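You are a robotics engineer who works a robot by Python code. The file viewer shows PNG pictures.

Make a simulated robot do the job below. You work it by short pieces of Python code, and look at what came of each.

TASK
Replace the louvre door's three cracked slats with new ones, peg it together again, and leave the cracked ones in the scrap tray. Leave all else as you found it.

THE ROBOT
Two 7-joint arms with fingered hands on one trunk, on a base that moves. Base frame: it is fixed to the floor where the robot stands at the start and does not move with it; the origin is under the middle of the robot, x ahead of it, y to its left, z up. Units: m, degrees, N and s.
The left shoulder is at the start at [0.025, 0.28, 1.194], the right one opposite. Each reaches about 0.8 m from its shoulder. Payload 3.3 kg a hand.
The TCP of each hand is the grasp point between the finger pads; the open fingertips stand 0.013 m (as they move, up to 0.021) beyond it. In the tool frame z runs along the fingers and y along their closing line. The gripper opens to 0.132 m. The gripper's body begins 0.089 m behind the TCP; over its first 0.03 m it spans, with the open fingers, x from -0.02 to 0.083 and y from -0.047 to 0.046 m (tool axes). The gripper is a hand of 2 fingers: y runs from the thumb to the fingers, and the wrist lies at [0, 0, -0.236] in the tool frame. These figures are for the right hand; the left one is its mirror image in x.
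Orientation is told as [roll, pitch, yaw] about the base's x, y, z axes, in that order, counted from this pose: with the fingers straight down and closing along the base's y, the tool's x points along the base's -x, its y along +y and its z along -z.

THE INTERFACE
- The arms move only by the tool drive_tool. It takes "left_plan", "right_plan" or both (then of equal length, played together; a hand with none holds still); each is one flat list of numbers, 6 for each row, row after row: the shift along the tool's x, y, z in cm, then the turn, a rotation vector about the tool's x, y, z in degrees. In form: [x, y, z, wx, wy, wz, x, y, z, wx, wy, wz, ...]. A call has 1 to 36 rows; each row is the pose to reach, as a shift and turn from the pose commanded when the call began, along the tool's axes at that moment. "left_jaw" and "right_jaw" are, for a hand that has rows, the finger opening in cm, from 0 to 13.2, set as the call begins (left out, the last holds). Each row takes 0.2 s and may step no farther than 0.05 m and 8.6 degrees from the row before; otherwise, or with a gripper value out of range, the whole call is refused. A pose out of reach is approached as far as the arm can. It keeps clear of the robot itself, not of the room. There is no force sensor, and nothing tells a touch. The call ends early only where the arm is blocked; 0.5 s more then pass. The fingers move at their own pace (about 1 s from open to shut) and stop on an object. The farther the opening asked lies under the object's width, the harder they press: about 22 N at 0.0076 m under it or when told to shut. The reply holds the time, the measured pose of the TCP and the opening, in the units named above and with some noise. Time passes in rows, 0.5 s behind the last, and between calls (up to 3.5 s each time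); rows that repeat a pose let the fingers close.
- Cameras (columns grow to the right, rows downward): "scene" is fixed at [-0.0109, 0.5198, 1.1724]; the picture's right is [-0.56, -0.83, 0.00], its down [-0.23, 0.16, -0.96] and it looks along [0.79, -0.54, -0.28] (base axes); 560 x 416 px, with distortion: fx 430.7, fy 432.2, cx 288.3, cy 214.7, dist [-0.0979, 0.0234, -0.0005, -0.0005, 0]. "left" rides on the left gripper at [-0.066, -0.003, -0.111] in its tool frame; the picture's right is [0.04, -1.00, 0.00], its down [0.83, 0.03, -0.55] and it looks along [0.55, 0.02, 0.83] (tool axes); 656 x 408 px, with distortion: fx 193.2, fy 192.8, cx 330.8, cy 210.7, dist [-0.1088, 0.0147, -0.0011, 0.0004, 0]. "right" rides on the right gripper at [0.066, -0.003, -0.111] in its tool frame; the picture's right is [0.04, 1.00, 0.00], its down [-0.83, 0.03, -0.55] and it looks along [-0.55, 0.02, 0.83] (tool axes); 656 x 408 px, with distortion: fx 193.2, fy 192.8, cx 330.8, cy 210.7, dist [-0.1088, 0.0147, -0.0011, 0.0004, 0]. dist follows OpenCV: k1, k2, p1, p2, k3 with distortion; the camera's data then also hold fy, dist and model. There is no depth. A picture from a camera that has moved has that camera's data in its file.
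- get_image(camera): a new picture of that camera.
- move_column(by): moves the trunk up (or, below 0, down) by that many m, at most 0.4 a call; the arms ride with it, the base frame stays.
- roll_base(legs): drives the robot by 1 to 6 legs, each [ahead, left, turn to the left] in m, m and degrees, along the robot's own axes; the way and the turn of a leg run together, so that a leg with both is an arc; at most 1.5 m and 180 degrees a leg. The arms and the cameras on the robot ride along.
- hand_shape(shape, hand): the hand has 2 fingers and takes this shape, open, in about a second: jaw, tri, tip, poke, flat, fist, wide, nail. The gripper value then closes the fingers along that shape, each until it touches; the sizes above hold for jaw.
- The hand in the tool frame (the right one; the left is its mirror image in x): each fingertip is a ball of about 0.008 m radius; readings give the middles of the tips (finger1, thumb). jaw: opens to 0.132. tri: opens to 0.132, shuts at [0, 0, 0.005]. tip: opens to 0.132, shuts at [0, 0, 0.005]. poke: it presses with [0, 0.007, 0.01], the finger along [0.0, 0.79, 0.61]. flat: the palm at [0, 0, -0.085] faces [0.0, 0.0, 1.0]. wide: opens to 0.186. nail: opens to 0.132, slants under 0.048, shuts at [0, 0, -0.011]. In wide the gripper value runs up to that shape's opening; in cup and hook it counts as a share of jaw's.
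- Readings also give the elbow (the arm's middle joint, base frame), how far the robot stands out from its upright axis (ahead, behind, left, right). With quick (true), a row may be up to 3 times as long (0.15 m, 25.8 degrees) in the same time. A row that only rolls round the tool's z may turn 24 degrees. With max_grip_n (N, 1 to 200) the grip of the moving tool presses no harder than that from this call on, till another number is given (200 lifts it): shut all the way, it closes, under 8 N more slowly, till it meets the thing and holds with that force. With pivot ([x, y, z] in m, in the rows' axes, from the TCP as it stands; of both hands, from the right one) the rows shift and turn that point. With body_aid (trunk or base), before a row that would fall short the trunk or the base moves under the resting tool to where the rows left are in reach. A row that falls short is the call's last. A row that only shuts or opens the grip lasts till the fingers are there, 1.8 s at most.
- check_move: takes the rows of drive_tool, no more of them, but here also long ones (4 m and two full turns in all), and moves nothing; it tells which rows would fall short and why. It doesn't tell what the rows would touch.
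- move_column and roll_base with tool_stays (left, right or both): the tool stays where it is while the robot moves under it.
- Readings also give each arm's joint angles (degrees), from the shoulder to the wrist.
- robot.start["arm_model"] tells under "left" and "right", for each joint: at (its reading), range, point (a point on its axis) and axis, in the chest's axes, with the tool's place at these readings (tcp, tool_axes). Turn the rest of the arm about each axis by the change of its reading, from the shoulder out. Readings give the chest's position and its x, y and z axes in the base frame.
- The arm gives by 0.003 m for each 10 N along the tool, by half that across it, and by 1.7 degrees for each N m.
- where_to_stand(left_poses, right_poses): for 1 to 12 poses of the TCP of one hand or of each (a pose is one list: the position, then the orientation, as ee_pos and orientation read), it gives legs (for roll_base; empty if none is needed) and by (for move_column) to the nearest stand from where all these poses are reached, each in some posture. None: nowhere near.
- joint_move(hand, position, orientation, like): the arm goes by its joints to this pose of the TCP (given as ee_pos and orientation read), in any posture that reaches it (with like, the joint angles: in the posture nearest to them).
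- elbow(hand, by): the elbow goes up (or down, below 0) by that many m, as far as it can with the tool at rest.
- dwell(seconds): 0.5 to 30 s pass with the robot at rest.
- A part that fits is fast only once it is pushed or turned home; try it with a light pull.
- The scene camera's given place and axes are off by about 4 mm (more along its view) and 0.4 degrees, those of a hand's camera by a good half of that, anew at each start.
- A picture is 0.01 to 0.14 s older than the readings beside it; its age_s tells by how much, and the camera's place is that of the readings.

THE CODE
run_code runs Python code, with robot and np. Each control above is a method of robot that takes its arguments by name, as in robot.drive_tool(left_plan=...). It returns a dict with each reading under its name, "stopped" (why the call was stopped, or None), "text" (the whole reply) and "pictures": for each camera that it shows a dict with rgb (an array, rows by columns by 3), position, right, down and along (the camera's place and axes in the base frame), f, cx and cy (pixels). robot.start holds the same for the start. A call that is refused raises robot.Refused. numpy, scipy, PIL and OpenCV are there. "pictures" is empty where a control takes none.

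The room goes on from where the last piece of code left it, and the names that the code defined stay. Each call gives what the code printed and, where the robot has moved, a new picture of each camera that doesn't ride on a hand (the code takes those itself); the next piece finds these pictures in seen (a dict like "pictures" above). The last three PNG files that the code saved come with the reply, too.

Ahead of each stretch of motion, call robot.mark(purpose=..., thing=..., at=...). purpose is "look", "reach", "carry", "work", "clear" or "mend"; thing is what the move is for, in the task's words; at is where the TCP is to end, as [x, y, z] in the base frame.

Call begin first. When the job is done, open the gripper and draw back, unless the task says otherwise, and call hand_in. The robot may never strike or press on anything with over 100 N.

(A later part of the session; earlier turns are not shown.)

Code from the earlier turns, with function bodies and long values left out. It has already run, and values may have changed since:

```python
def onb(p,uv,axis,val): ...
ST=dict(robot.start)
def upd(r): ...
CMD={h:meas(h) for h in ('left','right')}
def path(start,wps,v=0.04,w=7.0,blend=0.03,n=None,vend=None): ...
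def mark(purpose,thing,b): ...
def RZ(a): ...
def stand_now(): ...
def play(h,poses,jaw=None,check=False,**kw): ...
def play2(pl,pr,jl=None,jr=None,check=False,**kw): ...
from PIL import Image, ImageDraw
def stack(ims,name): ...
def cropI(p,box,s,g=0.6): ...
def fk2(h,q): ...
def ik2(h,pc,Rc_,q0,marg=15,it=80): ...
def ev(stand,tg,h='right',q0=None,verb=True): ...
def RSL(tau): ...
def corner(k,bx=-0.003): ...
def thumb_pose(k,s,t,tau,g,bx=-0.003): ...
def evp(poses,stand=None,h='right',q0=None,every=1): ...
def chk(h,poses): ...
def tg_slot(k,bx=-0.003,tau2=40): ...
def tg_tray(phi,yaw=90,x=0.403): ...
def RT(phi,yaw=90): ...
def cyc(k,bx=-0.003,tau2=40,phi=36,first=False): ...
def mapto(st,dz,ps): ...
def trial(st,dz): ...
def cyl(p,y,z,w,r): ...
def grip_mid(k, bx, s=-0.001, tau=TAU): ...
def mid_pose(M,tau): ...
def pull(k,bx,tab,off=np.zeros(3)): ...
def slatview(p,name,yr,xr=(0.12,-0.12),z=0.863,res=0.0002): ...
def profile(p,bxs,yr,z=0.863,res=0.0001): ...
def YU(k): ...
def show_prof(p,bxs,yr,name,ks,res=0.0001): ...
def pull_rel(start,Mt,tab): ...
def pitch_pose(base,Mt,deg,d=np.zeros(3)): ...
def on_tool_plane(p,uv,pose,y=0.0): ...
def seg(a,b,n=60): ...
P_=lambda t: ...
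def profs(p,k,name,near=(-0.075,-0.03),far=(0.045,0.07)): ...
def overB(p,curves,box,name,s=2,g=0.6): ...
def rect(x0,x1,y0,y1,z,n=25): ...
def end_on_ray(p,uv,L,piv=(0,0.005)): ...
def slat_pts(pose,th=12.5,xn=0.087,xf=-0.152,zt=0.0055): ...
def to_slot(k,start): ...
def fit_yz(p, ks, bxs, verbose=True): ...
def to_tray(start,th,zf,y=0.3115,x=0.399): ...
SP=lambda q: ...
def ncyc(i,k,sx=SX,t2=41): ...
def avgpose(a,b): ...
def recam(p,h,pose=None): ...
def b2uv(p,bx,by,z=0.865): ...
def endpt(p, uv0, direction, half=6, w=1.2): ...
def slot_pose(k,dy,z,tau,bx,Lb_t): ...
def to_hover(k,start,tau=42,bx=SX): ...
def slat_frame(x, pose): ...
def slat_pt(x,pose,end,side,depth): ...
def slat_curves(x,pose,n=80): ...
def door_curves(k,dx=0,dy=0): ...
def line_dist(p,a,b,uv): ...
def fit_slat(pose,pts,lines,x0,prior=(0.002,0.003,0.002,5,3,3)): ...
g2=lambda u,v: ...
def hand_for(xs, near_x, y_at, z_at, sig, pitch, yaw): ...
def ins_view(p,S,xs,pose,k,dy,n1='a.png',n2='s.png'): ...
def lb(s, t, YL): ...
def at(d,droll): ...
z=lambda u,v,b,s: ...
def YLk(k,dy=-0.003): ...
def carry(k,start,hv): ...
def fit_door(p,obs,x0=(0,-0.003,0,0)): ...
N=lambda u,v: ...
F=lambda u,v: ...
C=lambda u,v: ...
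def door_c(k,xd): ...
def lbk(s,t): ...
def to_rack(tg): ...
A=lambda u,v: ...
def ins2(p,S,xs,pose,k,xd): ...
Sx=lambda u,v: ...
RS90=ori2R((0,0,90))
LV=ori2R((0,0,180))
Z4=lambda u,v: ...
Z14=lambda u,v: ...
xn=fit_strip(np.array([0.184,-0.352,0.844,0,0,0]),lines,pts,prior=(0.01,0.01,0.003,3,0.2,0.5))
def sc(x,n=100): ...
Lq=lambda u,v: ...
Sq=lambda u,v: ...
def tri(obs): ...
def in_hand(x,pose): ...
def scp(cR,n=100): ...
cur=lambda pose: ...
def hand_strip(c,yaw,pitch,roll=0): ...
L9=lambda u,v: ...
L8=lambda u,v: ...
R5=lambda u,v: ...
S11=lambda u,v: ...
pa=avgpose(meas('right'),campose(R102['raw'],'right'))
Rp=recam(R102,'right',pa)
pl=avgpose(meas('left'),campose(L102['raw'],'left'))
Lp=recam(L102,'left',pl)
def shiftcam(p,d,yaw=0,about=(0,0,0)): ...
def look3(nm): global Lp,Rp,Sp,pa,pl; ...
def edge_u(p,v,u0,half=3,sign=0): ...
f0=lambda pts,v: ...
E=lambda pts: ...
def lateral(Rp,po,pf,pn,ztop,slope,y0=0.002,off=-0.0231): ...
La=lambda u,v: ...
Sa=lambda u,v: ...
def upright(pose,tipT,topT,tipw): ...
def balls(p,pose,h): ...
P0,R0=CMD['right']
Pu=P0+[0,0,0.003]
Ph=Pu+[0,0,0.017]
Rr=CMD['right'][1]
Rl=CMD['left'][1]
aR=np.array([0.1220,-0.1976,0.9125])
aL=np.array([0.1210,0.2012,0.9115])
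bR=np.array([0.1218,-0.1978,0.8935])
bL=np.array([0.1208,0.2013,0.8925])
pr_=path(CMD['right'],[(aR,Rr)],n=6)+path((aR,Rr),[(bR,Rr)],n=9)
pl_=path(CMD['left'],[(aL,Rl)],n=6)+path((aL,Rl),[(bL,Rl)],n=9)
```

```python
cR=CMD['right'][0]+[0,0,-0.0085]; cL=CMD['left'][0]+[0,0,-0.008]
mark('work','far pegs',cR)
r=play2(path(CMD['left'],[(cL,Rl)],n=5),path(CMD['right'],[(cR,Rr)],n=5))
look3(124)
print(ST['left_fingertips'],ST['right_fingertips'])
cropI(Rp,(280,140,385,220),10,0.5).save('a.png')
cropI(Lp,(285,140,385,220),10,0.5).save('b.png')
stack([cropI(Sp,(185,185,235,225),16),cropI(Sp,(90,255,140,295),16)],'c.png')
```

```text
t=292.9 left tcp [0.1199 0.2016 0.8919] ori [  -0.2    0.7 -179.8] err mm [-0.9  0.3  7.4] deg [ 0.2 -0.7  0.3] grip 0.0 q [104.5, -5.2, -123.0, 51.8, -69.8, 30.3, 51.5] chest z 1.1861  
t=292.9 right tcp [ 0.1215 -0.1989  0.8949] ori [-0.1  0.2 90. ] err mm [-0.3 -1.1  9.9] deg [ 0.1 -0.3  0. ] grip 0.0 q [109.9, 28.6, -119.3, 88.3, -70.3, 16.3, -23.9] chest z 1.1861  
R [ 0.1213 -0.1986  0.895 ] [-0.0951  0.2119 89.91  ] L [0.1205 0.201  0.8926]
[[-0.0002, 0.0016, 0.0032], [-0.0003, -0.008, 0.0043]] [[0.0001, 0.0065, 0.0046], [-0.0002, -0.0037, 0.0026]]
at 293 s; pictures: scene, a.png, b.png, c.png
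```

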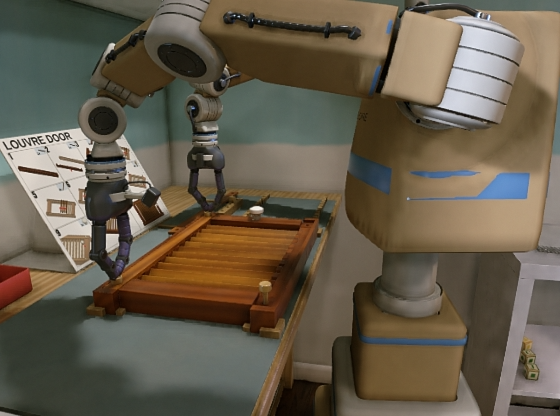

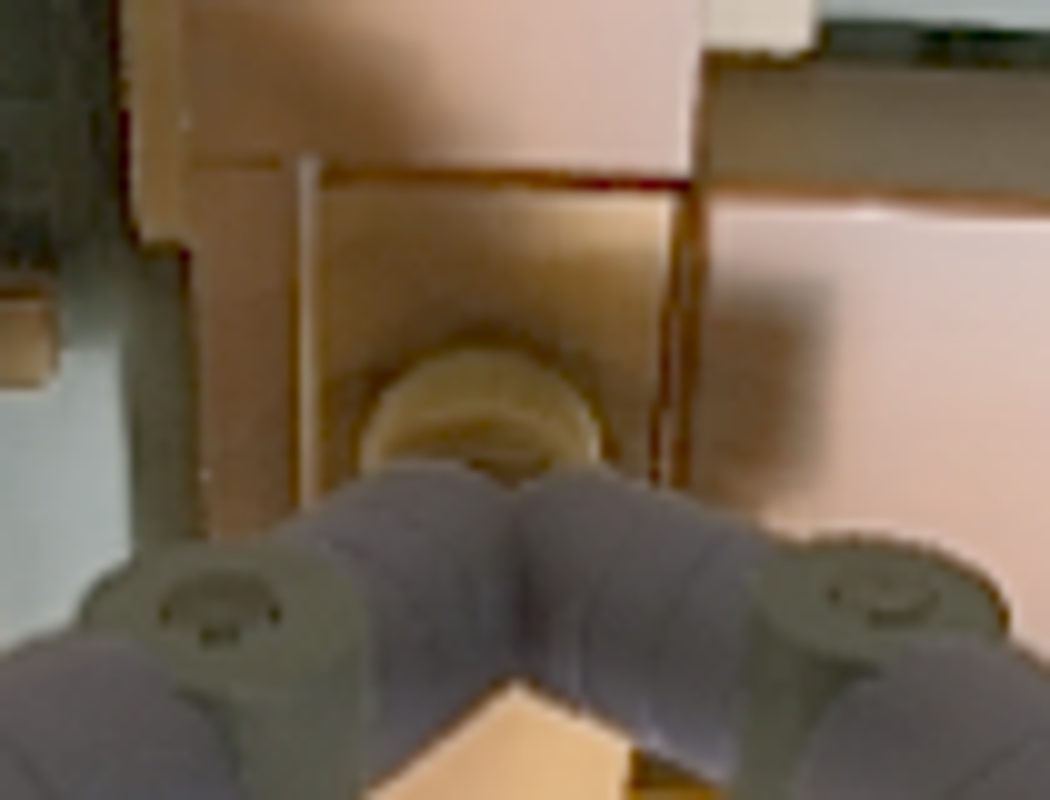

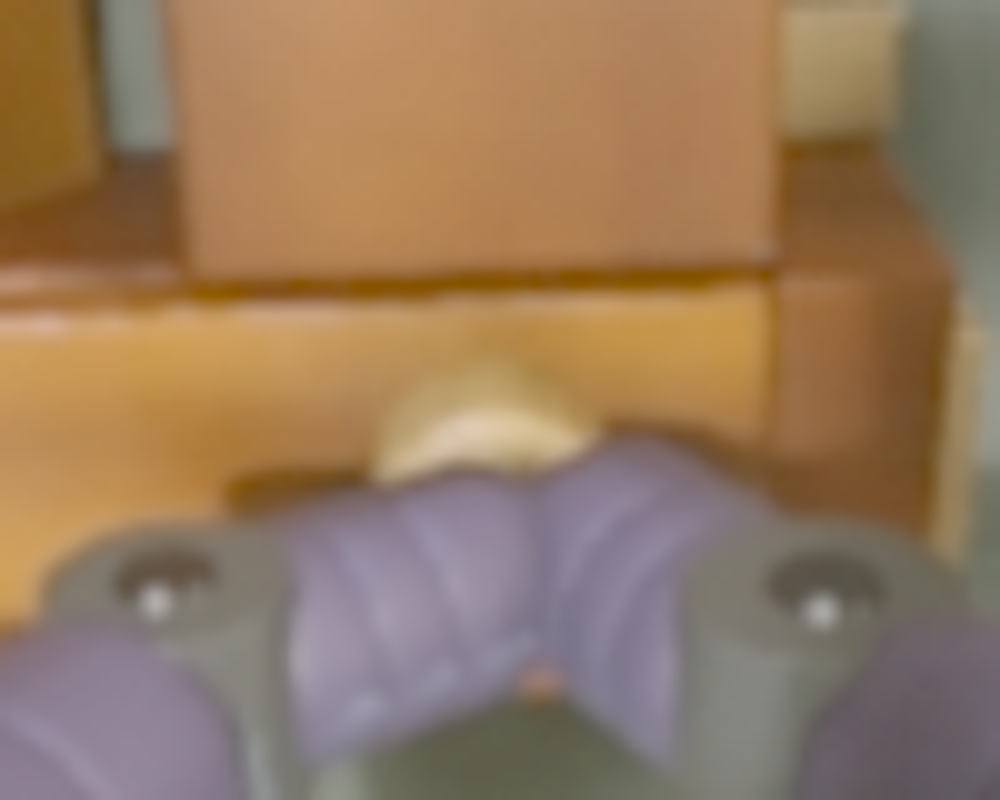

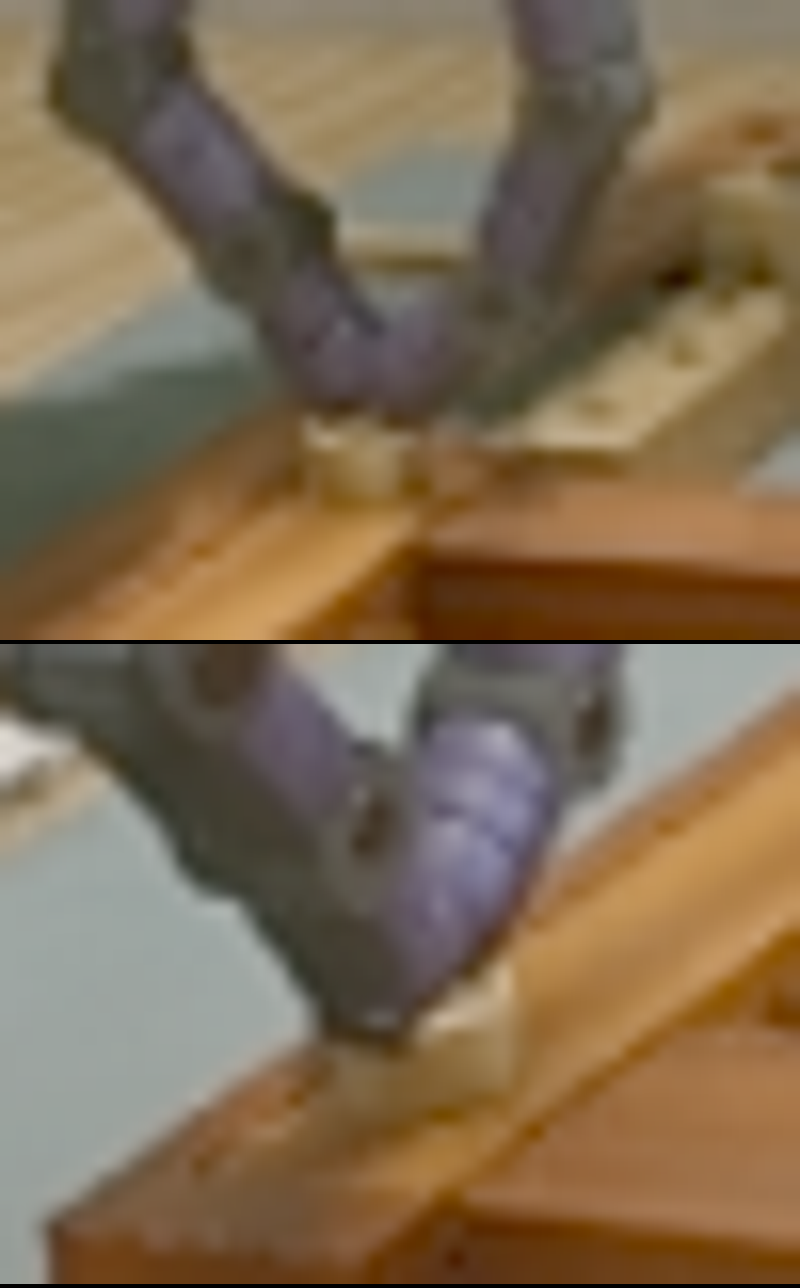

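```python
dR=np.array([0.1218,-0.1978,0.901]); dL=np.array([0.1208,0.2013,0.900])
mark('clear','far pegs',dR)
r=play2(path(CMD['left'],[(dL,Rl)],n=4),path(CMD['right'],[(dR,Rr)],n=4))
look3(125)
S0=robot.start['pictures']['scene']
bx1=(190,195,230,225); bx2=(95,260,140,295)
def side(ims):
    I=Image.new('RGB',(sum(i.width+4 for i in ims),max(i.height for i in ims))); x=0
    for i in ims: I.paste(i,(x,0)); x+=i.width+4
    return I
stack([side([cropI(S0,bx1,18),cropI(Sp,bx1,18)]),side([cropI(S0,bx2,18),cropI(Sp,bx2,18)])],'a.png')
side([cropI(Rp,(290,145,370,215),11,0.5),cropI(Lp,(295,145,375,215),11,0.5)]).save('b.png')
```

```text
t=294.0 left tcp [0.1213 0.2015 0.8983] ori [  -0.2    0.  -179.8] err mm [ 0.5  0.2 -1.7] deg [0.2 0.  0.1] grip 0.0 q [105.6, -4.5, -122.0, 53.3, -70.7, 30.2, 51.7] chest z 1.1855  
t=294.0 right tcp [ 0.1215 -0.1997  0.9027] ori [ 0.2  0.2 89.9] err mm [-0.3 -1.9  1.7] deg [0.1 0.  0. ] grip 0.0 q [111.1, 29.1, -118.7, 89.7, -71.4, 16.9, -23.4] chest z 1.1855  
R [ 0.1209 -0.1992  0.9027] [ 0.1968  0.1934 89.9354] L [0.1211 0.2013 0.8981]
at 294 s; pictures: scene, a.png, b.png
```

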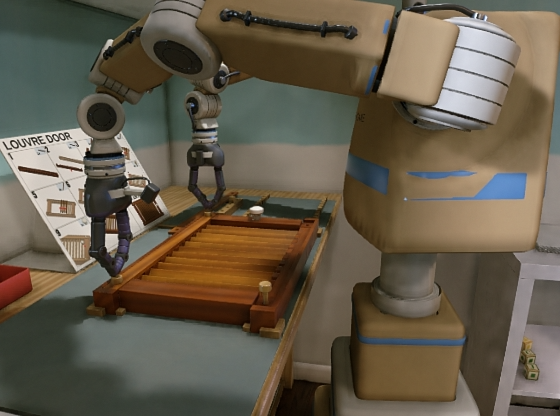

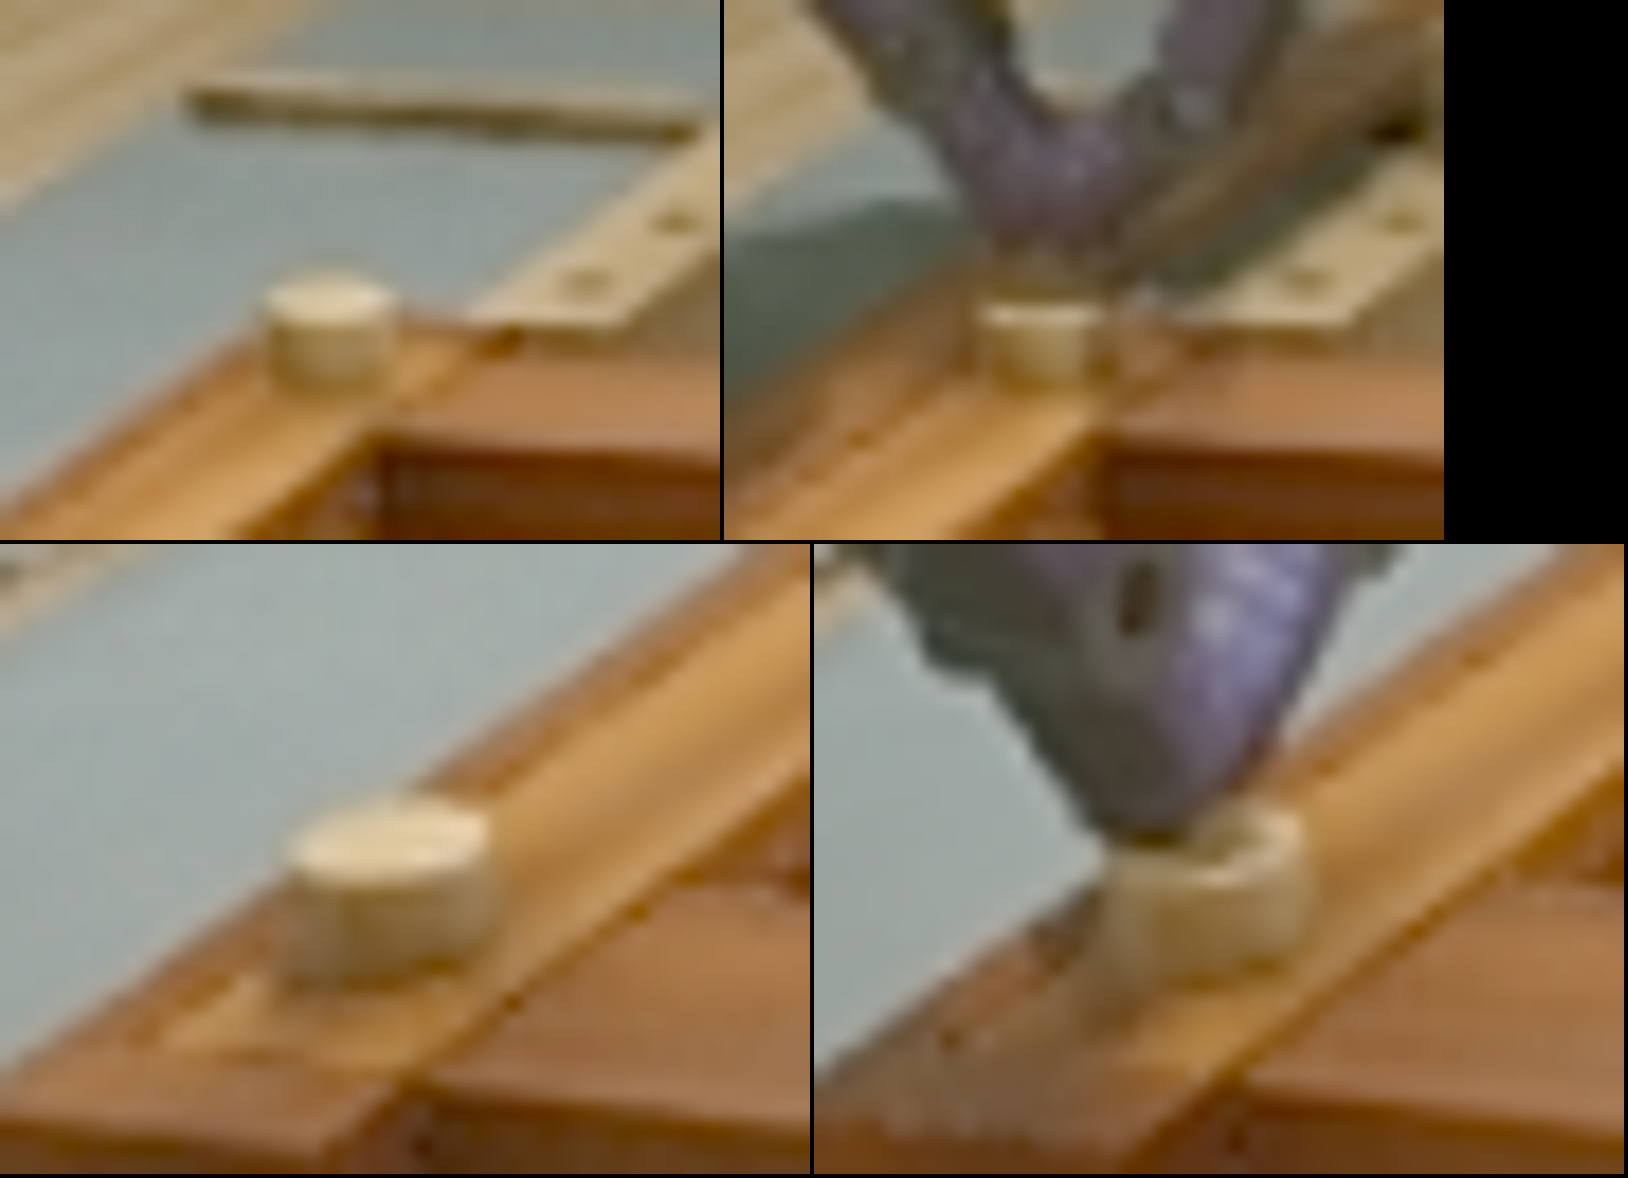

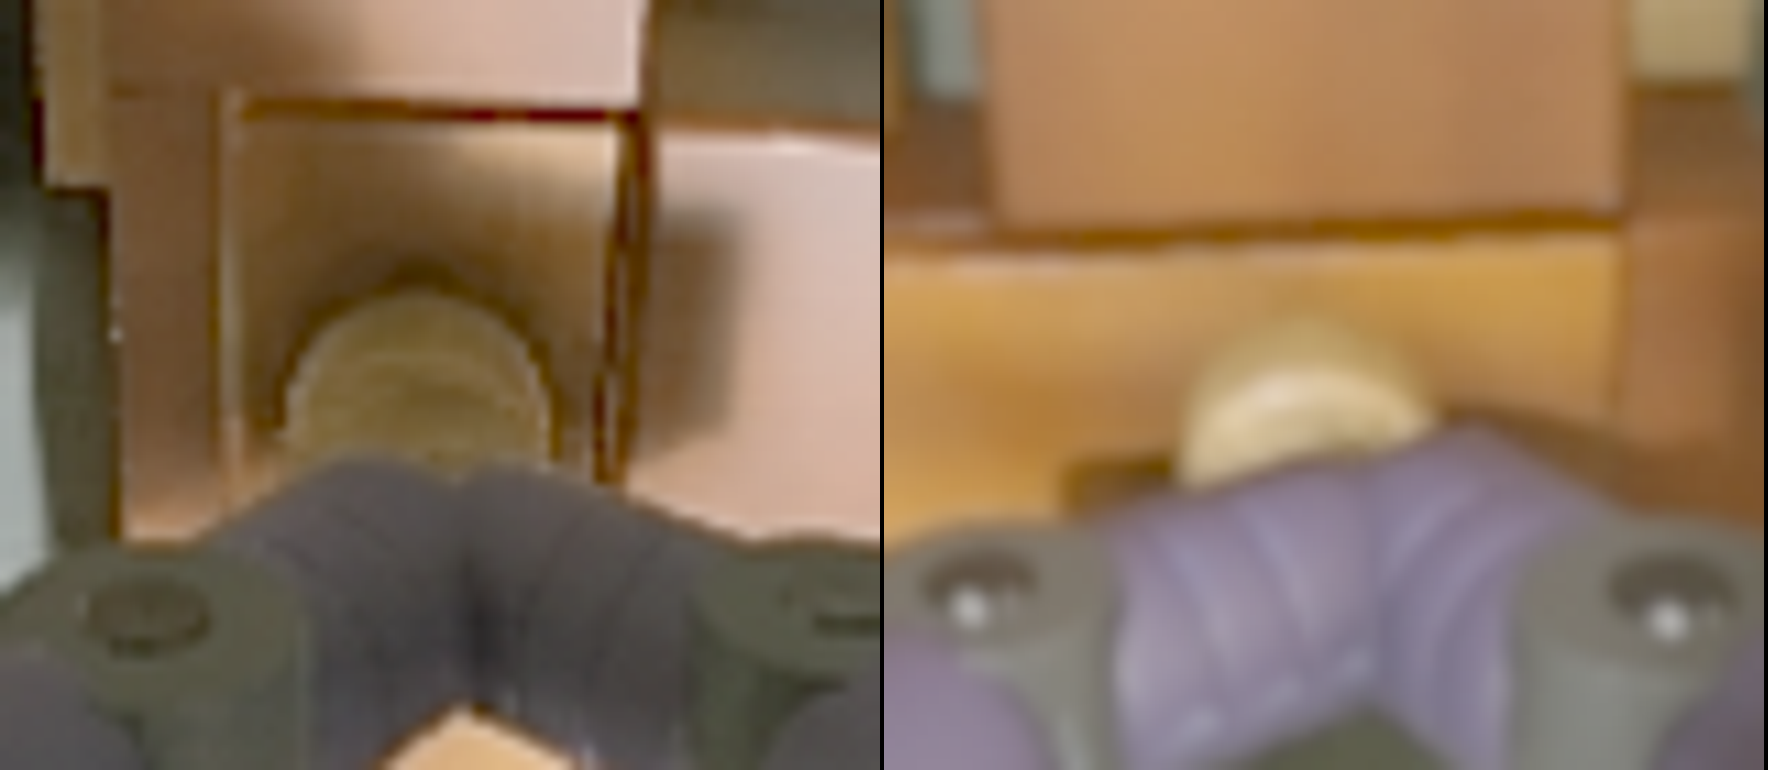

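```python
CMD['right']=(pa[0].copy(),CMD['right'][1]); CMD['left']=(pl[0].copy(),CMD['left'][1])
gR=np.array([0.1220,-0.1977,0.8848]); gL=np.array([0.1208,0.2013,0.8845])
mark('reach','far pegs',gR)
r=play2([CMD['left']]*2+path(CMD['left'],[(gL,Rl)],v=0.006,n=4),[CMD['right']]*2+path(CMD['right'],[(gR,Rr)],v=0.006,n=4),2.8,2.8)
mark('work','far pegs',gR+[0,0,0.003])
up=np.array([0,0,0.0025])
r=play2([(gL,Rl)]*5+[(gL+up*k/3,Rl) for k in (1,2,3)],[(gR,Rr)]*5+[(gR+up*k/3,Rr) for k in (1,2,3)],0,0,max_grip_n=3)
look3(126)
stack([side([cropI(S0,bx1,18),cropI(Sp,bx1,18)]),side([cropI(S0,bx2,18),cropI(Sp,bx2,18)])],'a.png')
side([cropI(Rp,(290,150,370,225),11,0.5),cropI(Lp,(295,150,375,225),11,0.5)]).save('b.png')
```

```text
t=296.3 left tcp [0.1208 0.2016 0.8857] ori [  -0.2    0.  -179.8] err mm [-0.   0.3  1.2] deg [0.2 0.  0.1] grip 0.027 q [103.8, -4.5, -122.1, 53.1, -69.8, 28.9, 52.0] chest z 1.1856  
t=296.3 right tcp [ 0.1228 -0.1972  0.8857] ori [ 0.2  0.2 89.9] err mm [0.8 0.5 0.9] deg [0.1 0.  0. ] grip 0.0285 q [108.7, 28.6, -119.2, 88.5, -69.8, 15.3, -23.6] chest z 1.1856  
t=303.0 left tcp [0.1208 0.2014 0.8859] ori [  -0.2    0.  -179.8] err mm [ 0.   0.1 -1.1] deg [0.2 0.  0.1] grip 0.0115 q [104.0, -4.5, -122.1, 53.1, -69.9, 29.0, 51.9] chest z 1.1856  
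t=303.0 right tcp [ 0.1225 -0.1977  0.8857] ori [ 0.3  0.2 90. ] err mm [ 0.5  0.  -1.6] deg [0.1 0.1 0. ] grip 0.0177 q [108.9, 28.7, -119.1, 88.8, -70.0, 15.4, -23.5] chest z 1.1856  
R [ 0.122  -0.1971  0.8862] [ 0.2686  0.2084 89.9685] L [0.1205 0.2014 0.886 ]
at 303 s; pictures: scene, a.png, b.png
```

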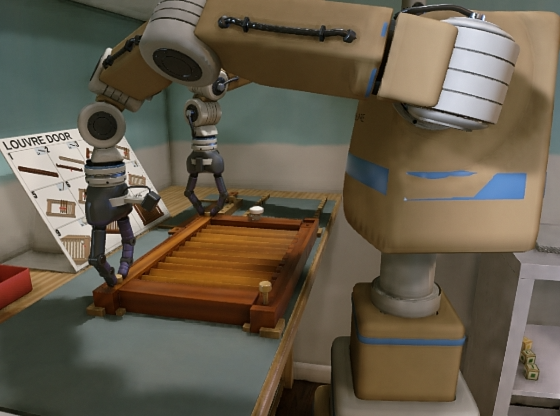

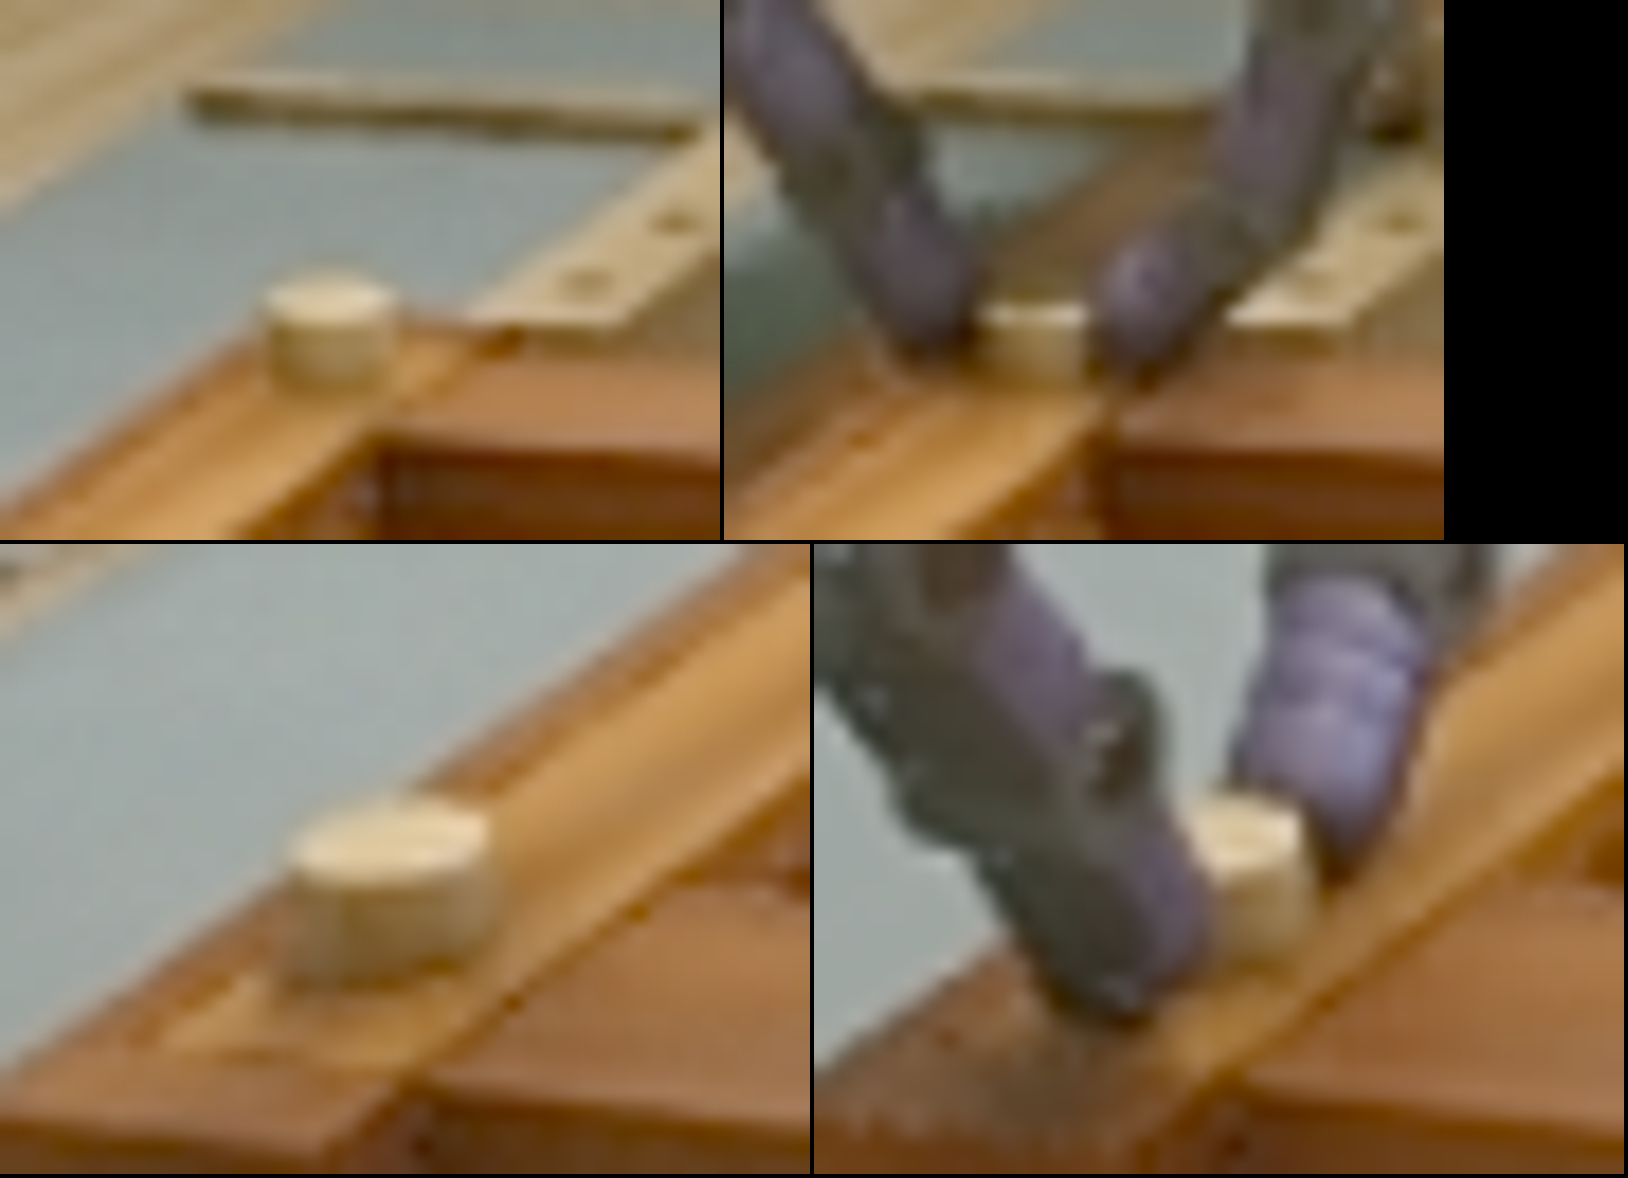

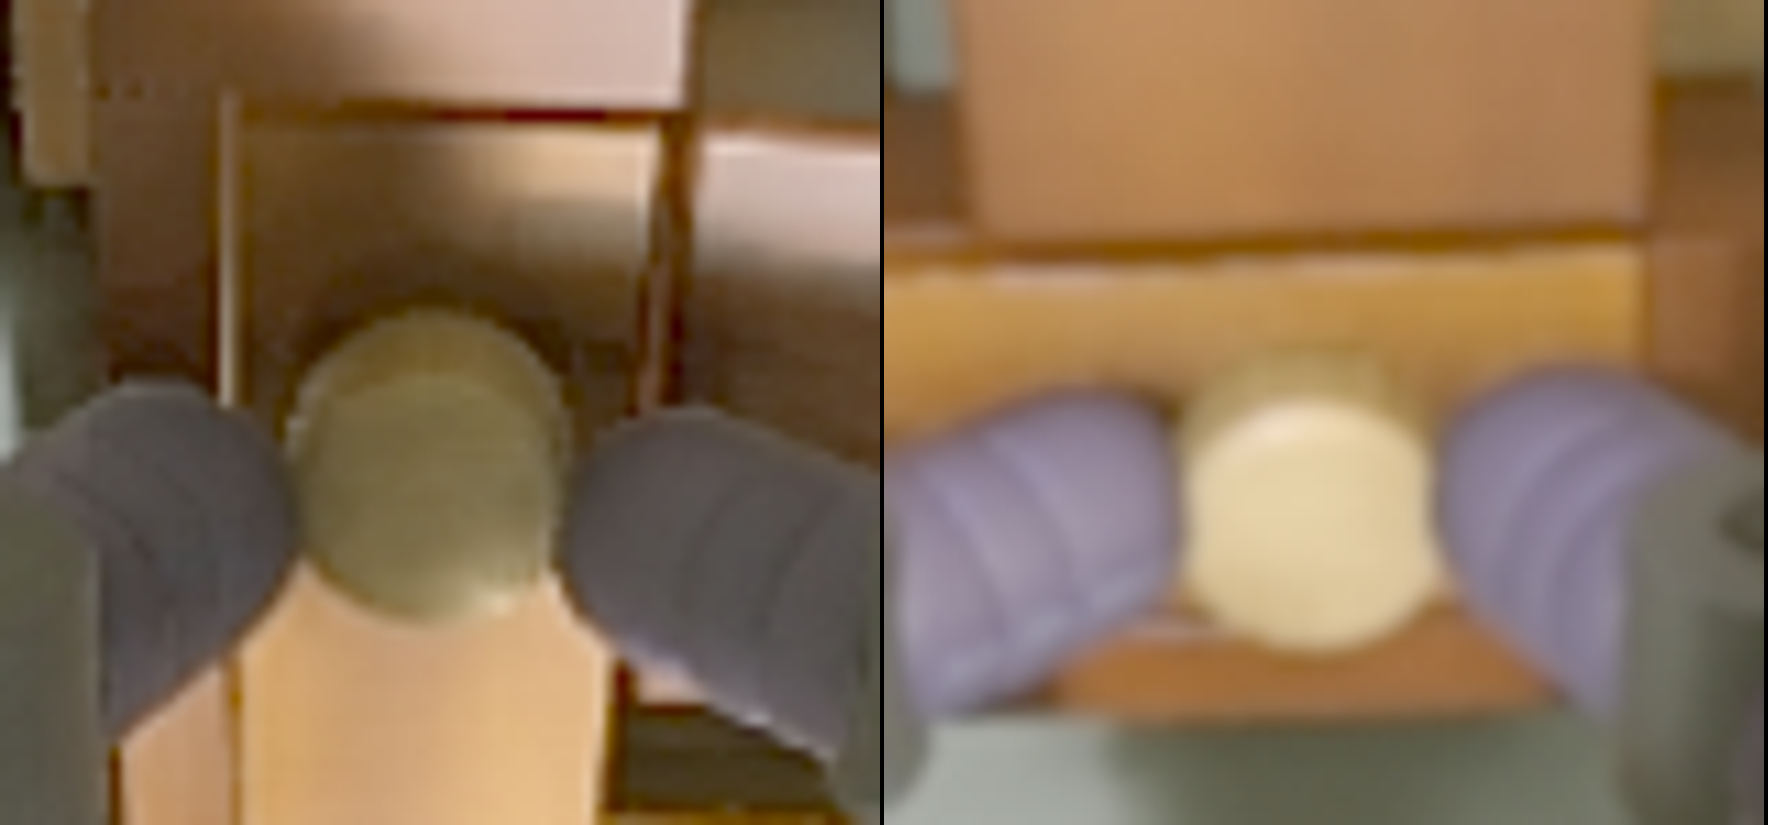

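```python
print(stand_now(), ST['stands out'], ST['trunk travel left (down, up)'], xn)
```

```text
(np.float64(-0.3515033231511679), np.float64(0.013102053796471714), 7.649999999999999, -0.006899999999999906) [0.539, 0.304, 0.338, 0.474] [-0.466, 0.295] [ 0.18   -0.346   0.8472 -1.1385 -0.0633  0.0229]
at 303 s; pictures: none, as the robot has not moved
```

```python
import itertools, time
RSn=RZ(-1.14)@RS90
TA=[('rest',(0.180,-0.346,0.849),RSn),('restup',(0.180,-0.346,0.925),RSn)]
TB=[('mid',(0.0,-0.1,0.93),RS90),('hov',(-0.1265,-0.02,0.925),RS90),('reb',(-0.1265,0.002,0.872),RS90)]
TC=[('h3',(0.124,-0.395,0.8715),RS90),('h3up',(0.124,-0.395,0.925),RS90)]
TD=[('NRh',(-0.1275,-0.198,0.925),RS90),('NR',(-0.1275,-0.198,0.885),RS90)]
TL=[('NLh',(-0.1275,0.2015,0.945),LV),('NL',(-0.1275,0.2015,0.885),LV)]
st=stand_now()
for T in (TA,TB,TC,TD): ev(st,T)
ev(st,TL,'left')
t0=time.time()
res=[]
for bx_,by_,hd,tz in itertools.product((-0.36,-0.40,-0.44),(0.0,0.05,0.1),(-10,0,8),(0.0,0.06,0.12)):
    s_=(bx_,by_,hd,tz); row=[]
    for T,h in ((TA,'right'),(TB,'right'),(TC,'right'),(TD,'right'),(TL,'left')):
        o=ev(s_,T,h,verb=False); row.append(min((m if e<0.001 else -e*1000) for n,e,m,q in o))
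    res.append((s_,np.round(row).astype(int)))
    if time.time()-t0>200: break
print(time.time()-t0)
for s_,row in sorted(res,key=lambda r:-min(r[1]))[:20]: print(s_,row)
print()
for s_,row in sorted(res,key=lambda r:-min(r[1][[1,3,4]]))[:12]: print(s_,row)
```

```text
rest     err 0.0 marg 16 [ 103   35 -131   60  -64   24  -53] elbow [-0.02 -0.38  1.22] wrist [ 0.18 -0.35  1.09]
  restup   err 0.1 marg 13 [ 114   34 -134   63  -71   30  -55] elbow [-0.03 -0.37  1.26] wrist [ 0.18 -0.35  1.16]
  mid      err 0.0 marg 15 [ 116   19 -110  117  -69   15   15] elbow [-0.02 -0.3   1.3 ] wrist [ 0.   -0.1   1.17]
  hov      err 0.0 marg 16 [115  -3 -99 128 -68  13  49] elbow [-0.03 -0.18  1.3 ] wrist [-0.13 -0.02  1.16]
  reb      err 0.0 marg 14 [ 105   -9 -104  120  -69    4   46] elbow [-0.02 -0.15  1.25] wrist [-0.13  0.    1.11]
  h3       err 0.0 marg 16 [ 112   51 -131   80  -68   17  -54] elbow [-0.06 -0.45  1.24] wrist [ 0.12 -0.39  1.11]
  h3up     err 0.1 marg 11 [ 122   50 -134   82  -73   22  -54] elbow [-0.07 -0.44  1.27] wrist [ 0.12 -0.39  1.16]
  NRh      err 125.2 marg 0 [ 140   27 -133  144  -46    4   34] elbow [-0.08 -0.35  1.38] wrist [-0.07 -0.18  1.18]
  NR       err 105.0 marg 0 [ 126   24 -133  144  -50   -8   35] elbow [-0.04 -0.33  1.33] wrist [-0.08 -0.18  1.13]
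  NLh      err 0.4 marg 5 [ 142    8 -130  139  -35   15  112] elbow [-0.16  0.34  1.4 ] wrist [-0.13  0.2   1.18]
  NL       err 0.3 marg 7 [ 109   16 -108  137  -69    2  110] elbow [-0.09  0.39  1.26] wrist [-0.13  0.2   1.12]
34.742122173309326
(-0.36, 0.0, 8, 0.12) [15 12 17  2 15]
(-0.36, 0.05, 8, 0.12) [ 14  15  15 -12  15]
(-0.36, 0.1, 8, 0.12) [ -3  11  15 -13  15]
(-0.36, 0.0, 0, 0.06) [-14   7  16   2   0]
(-0.4, 0.0, 8, 0.06) [-15  15  15   2  15]
(-0.4, 0.0, 8, 0.0) [-15  15  12 -18  15]
(-0.36, 0.0, 0, 0.0) [-10   8  15 -14 -23]
(-0.4, 0.05, 8, 0.06) [-32  15  15 -10  15]
(-0.36, 0.05, 0, 0.06) [-34  15  15 -10   5]
(-0.36, 0.05, 0, 0.0) [-21  15  12 -45   3]
(-0.4, 0.05, 8, 0.0) [-24  15  10 -45  15]
(-0.4, 0.0, 8, 0.12) [-55  14  15   9  15]
(-0.36, 0.0, 8, 0.06) [ 16  12  17 -58   9]
(-0.36, 0.0, 0, 0.12) [-75   7  15   9   6]
(-0.36, 0.1, 0, 0.0) [-78   8   9 -49  10]
(-0.36, 0.1, 0, 0.06) [-80  12  15 -15  13]
(-0.4, 0.05, 8, 0.12) [-83  15  15   7  15]
(-0.36, 0.05, 8, 0.06) [ 15  13  15 -87  14]
(-0.36, 0.1, 8, 0.06) [ 14   3  15 -87  15]
(-0.36, 0.05, 0, 0.12) [-92  15  15   6  11]

(-0.4, 0.05, 0, 0.12) [-217   15  -49   15   15]
(-0.4, 0.1, -10, 0.12) [-266   15 -230   21   15]
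(-0.4, 0.1, 0, 0.12) [-217   15 -112   15   15]
(-0.44, 0.0, 8, 0.12) [-159   15  -16   18   15]
(-0.44, 0.05, 0, 0.0) [-251   15 -186   15   15]
(-0.44, 0.05, 0, 0.06) [-240   15 -165   15   15]
(-0.44, 0.05, 0, 0.12) [-253   15 -186   20   15]
(-0.44, 0.05, 8, 0.12) [-185   15  -44   15   15]
(-0.44, 0.1, -10, 0.0) [-277   15 -253   15   15]
(-0.44, 0.1, -10, 0.06) [-287   15 -263   17   15]
(-0.44, 0.1, -10, 0.12) [-286   15 -244   22   15]
(-0.44, 0.1, 0, 0.0) [-256   15 -258   15   15]
at 303 s; pictures: none, as the robot has not moved
```

```python
st=stand_now(); s2=(st[0],st[1],st[2],st[3]+0.06)
for T in (TA,TB,TC): ev(s2,T)
ev(s2,TL,'left')
mark('clear','far pegs',CMD['right'][0]+[0,0,0.06])
r=play2([CMD['left']],[CMD['right']],3.0,4.0,max_grip_n=15)
r=upd(robot.move_column(by=0.06)); print(r['text'][:200])
look3(127)
CMD['right']=(pa[0].copy(),pa[1].copy()); CMD['left']=(pl[0].copy(),pl[1].copy())
print(stand_now())
stack([side([cropI(S0,bx1,14),cropI(Sp,bx1,14)]),side([cropI(S0,bx2,14),cropI(Sp,bx2,14)])],'a.png')
overB(Rp,sc(xn),(0,0,656,408),'b.png',3)
cropI(Lp,(0,0,656,408),3).save('c.png')
```

```text
rest     err 0.0 marg 16 [  94   33 -131   54  -57   23  -53] elbow [-0.01 -0.36  1.24] wrist [ 0.18 -0.35  1.09]
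  restup   err 0.0 marg 17 [ 105   35 -130   61  -66   25  -54] elbow [-0.02 -0.38  1.29] wrist [ 0.18 -0.35  1.16]
  mid      err 0.0 marg 15 [ 106   18 -112  114  -69    5   13] elbow [-0.   -0.29  1.3 ] wrist [ 0.   -0.1   1.17]
  hov      err 0.0 marg 15 [ 104   -6 -106  125  -69    1   47] elbow [-0.01 -0.17  1.3 ] wrist [-0.13 -0.02  1.16]
  reb      err 0.1 marg 13 [  94  -10 -111  115  -70   -6   41] elbow [-0.02 -0.15  1.25] wrist [-0.13  0.    1.11]
  h3       err 0.0 marg 17 [ 102   50 -130   77  -60   14  -54] elbow [-0.05 -0.44  1.27] wrist [ 0.12 -0.39  1.11]
  h3up     err 0.0 marg 17 [ 111   51 -130   80  -67   16  -54] elbow [-0.06 -0.45  1.29] wrist [ 0.12 -0.39  1.16]
  NLh      err 0.3 marg 7 [ 109   16 -108  137  -69    2  110] elbow [-0.09  0.39  1.32] wrist [-0.13  0.2   1.18]
  NL       err 0.1 marg 13 [  98   14 -115  131  -68  -10  106] elbow [-0.08  0.38  1.27] wrist [-0.13  0.2   1.12]
t=304.1 left tcp [0.1213 0.2022 0.8871] ori [  -0.2    0.  -179.8] err mm [0.5 0.9 0.1] deg [0.2 0.  0.1] grip 0.0302 q [104.1, -4.6, -122.1, 52.9, -69.9, 29.2, 51.9] chest z 1.1856  
t=304.1 right tcp [ 0.1235 -0.1968  0.8868] ori [ 0.2  0.2 89.9] err mm [ 1.5  0.9 -0.5] deg [0.1 0.  0. ] grip 0.0407 q [108.9, 28.6, -119.1, 88.6, -70.0, 15.5, -23.5] chest z 1.1856  
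clock: 305.5
left_ee_pos: [0.6697, 0.3905, 0.9472]
left_orientation: [-0.2, 0.0, -135.4]
left_grip_width: 0.0299
left_shape: jaw
left_fingertips: [[0.0003, 0.0226, 0.0045], [-0.0001, -0.0225, 0.0042]]
R [ 0.1233 -0.1986  0.9462] [-0.1785  0.0978 90.0027] L [0.1218 0.2014 0.9476]
(np.float64(-0.3515033231511679), np.float64(0.013102053796471714), 7.649999999999999, 0.04880000000000018)
at 305 s; pictures: scene, a.png, b.png, c.png
```

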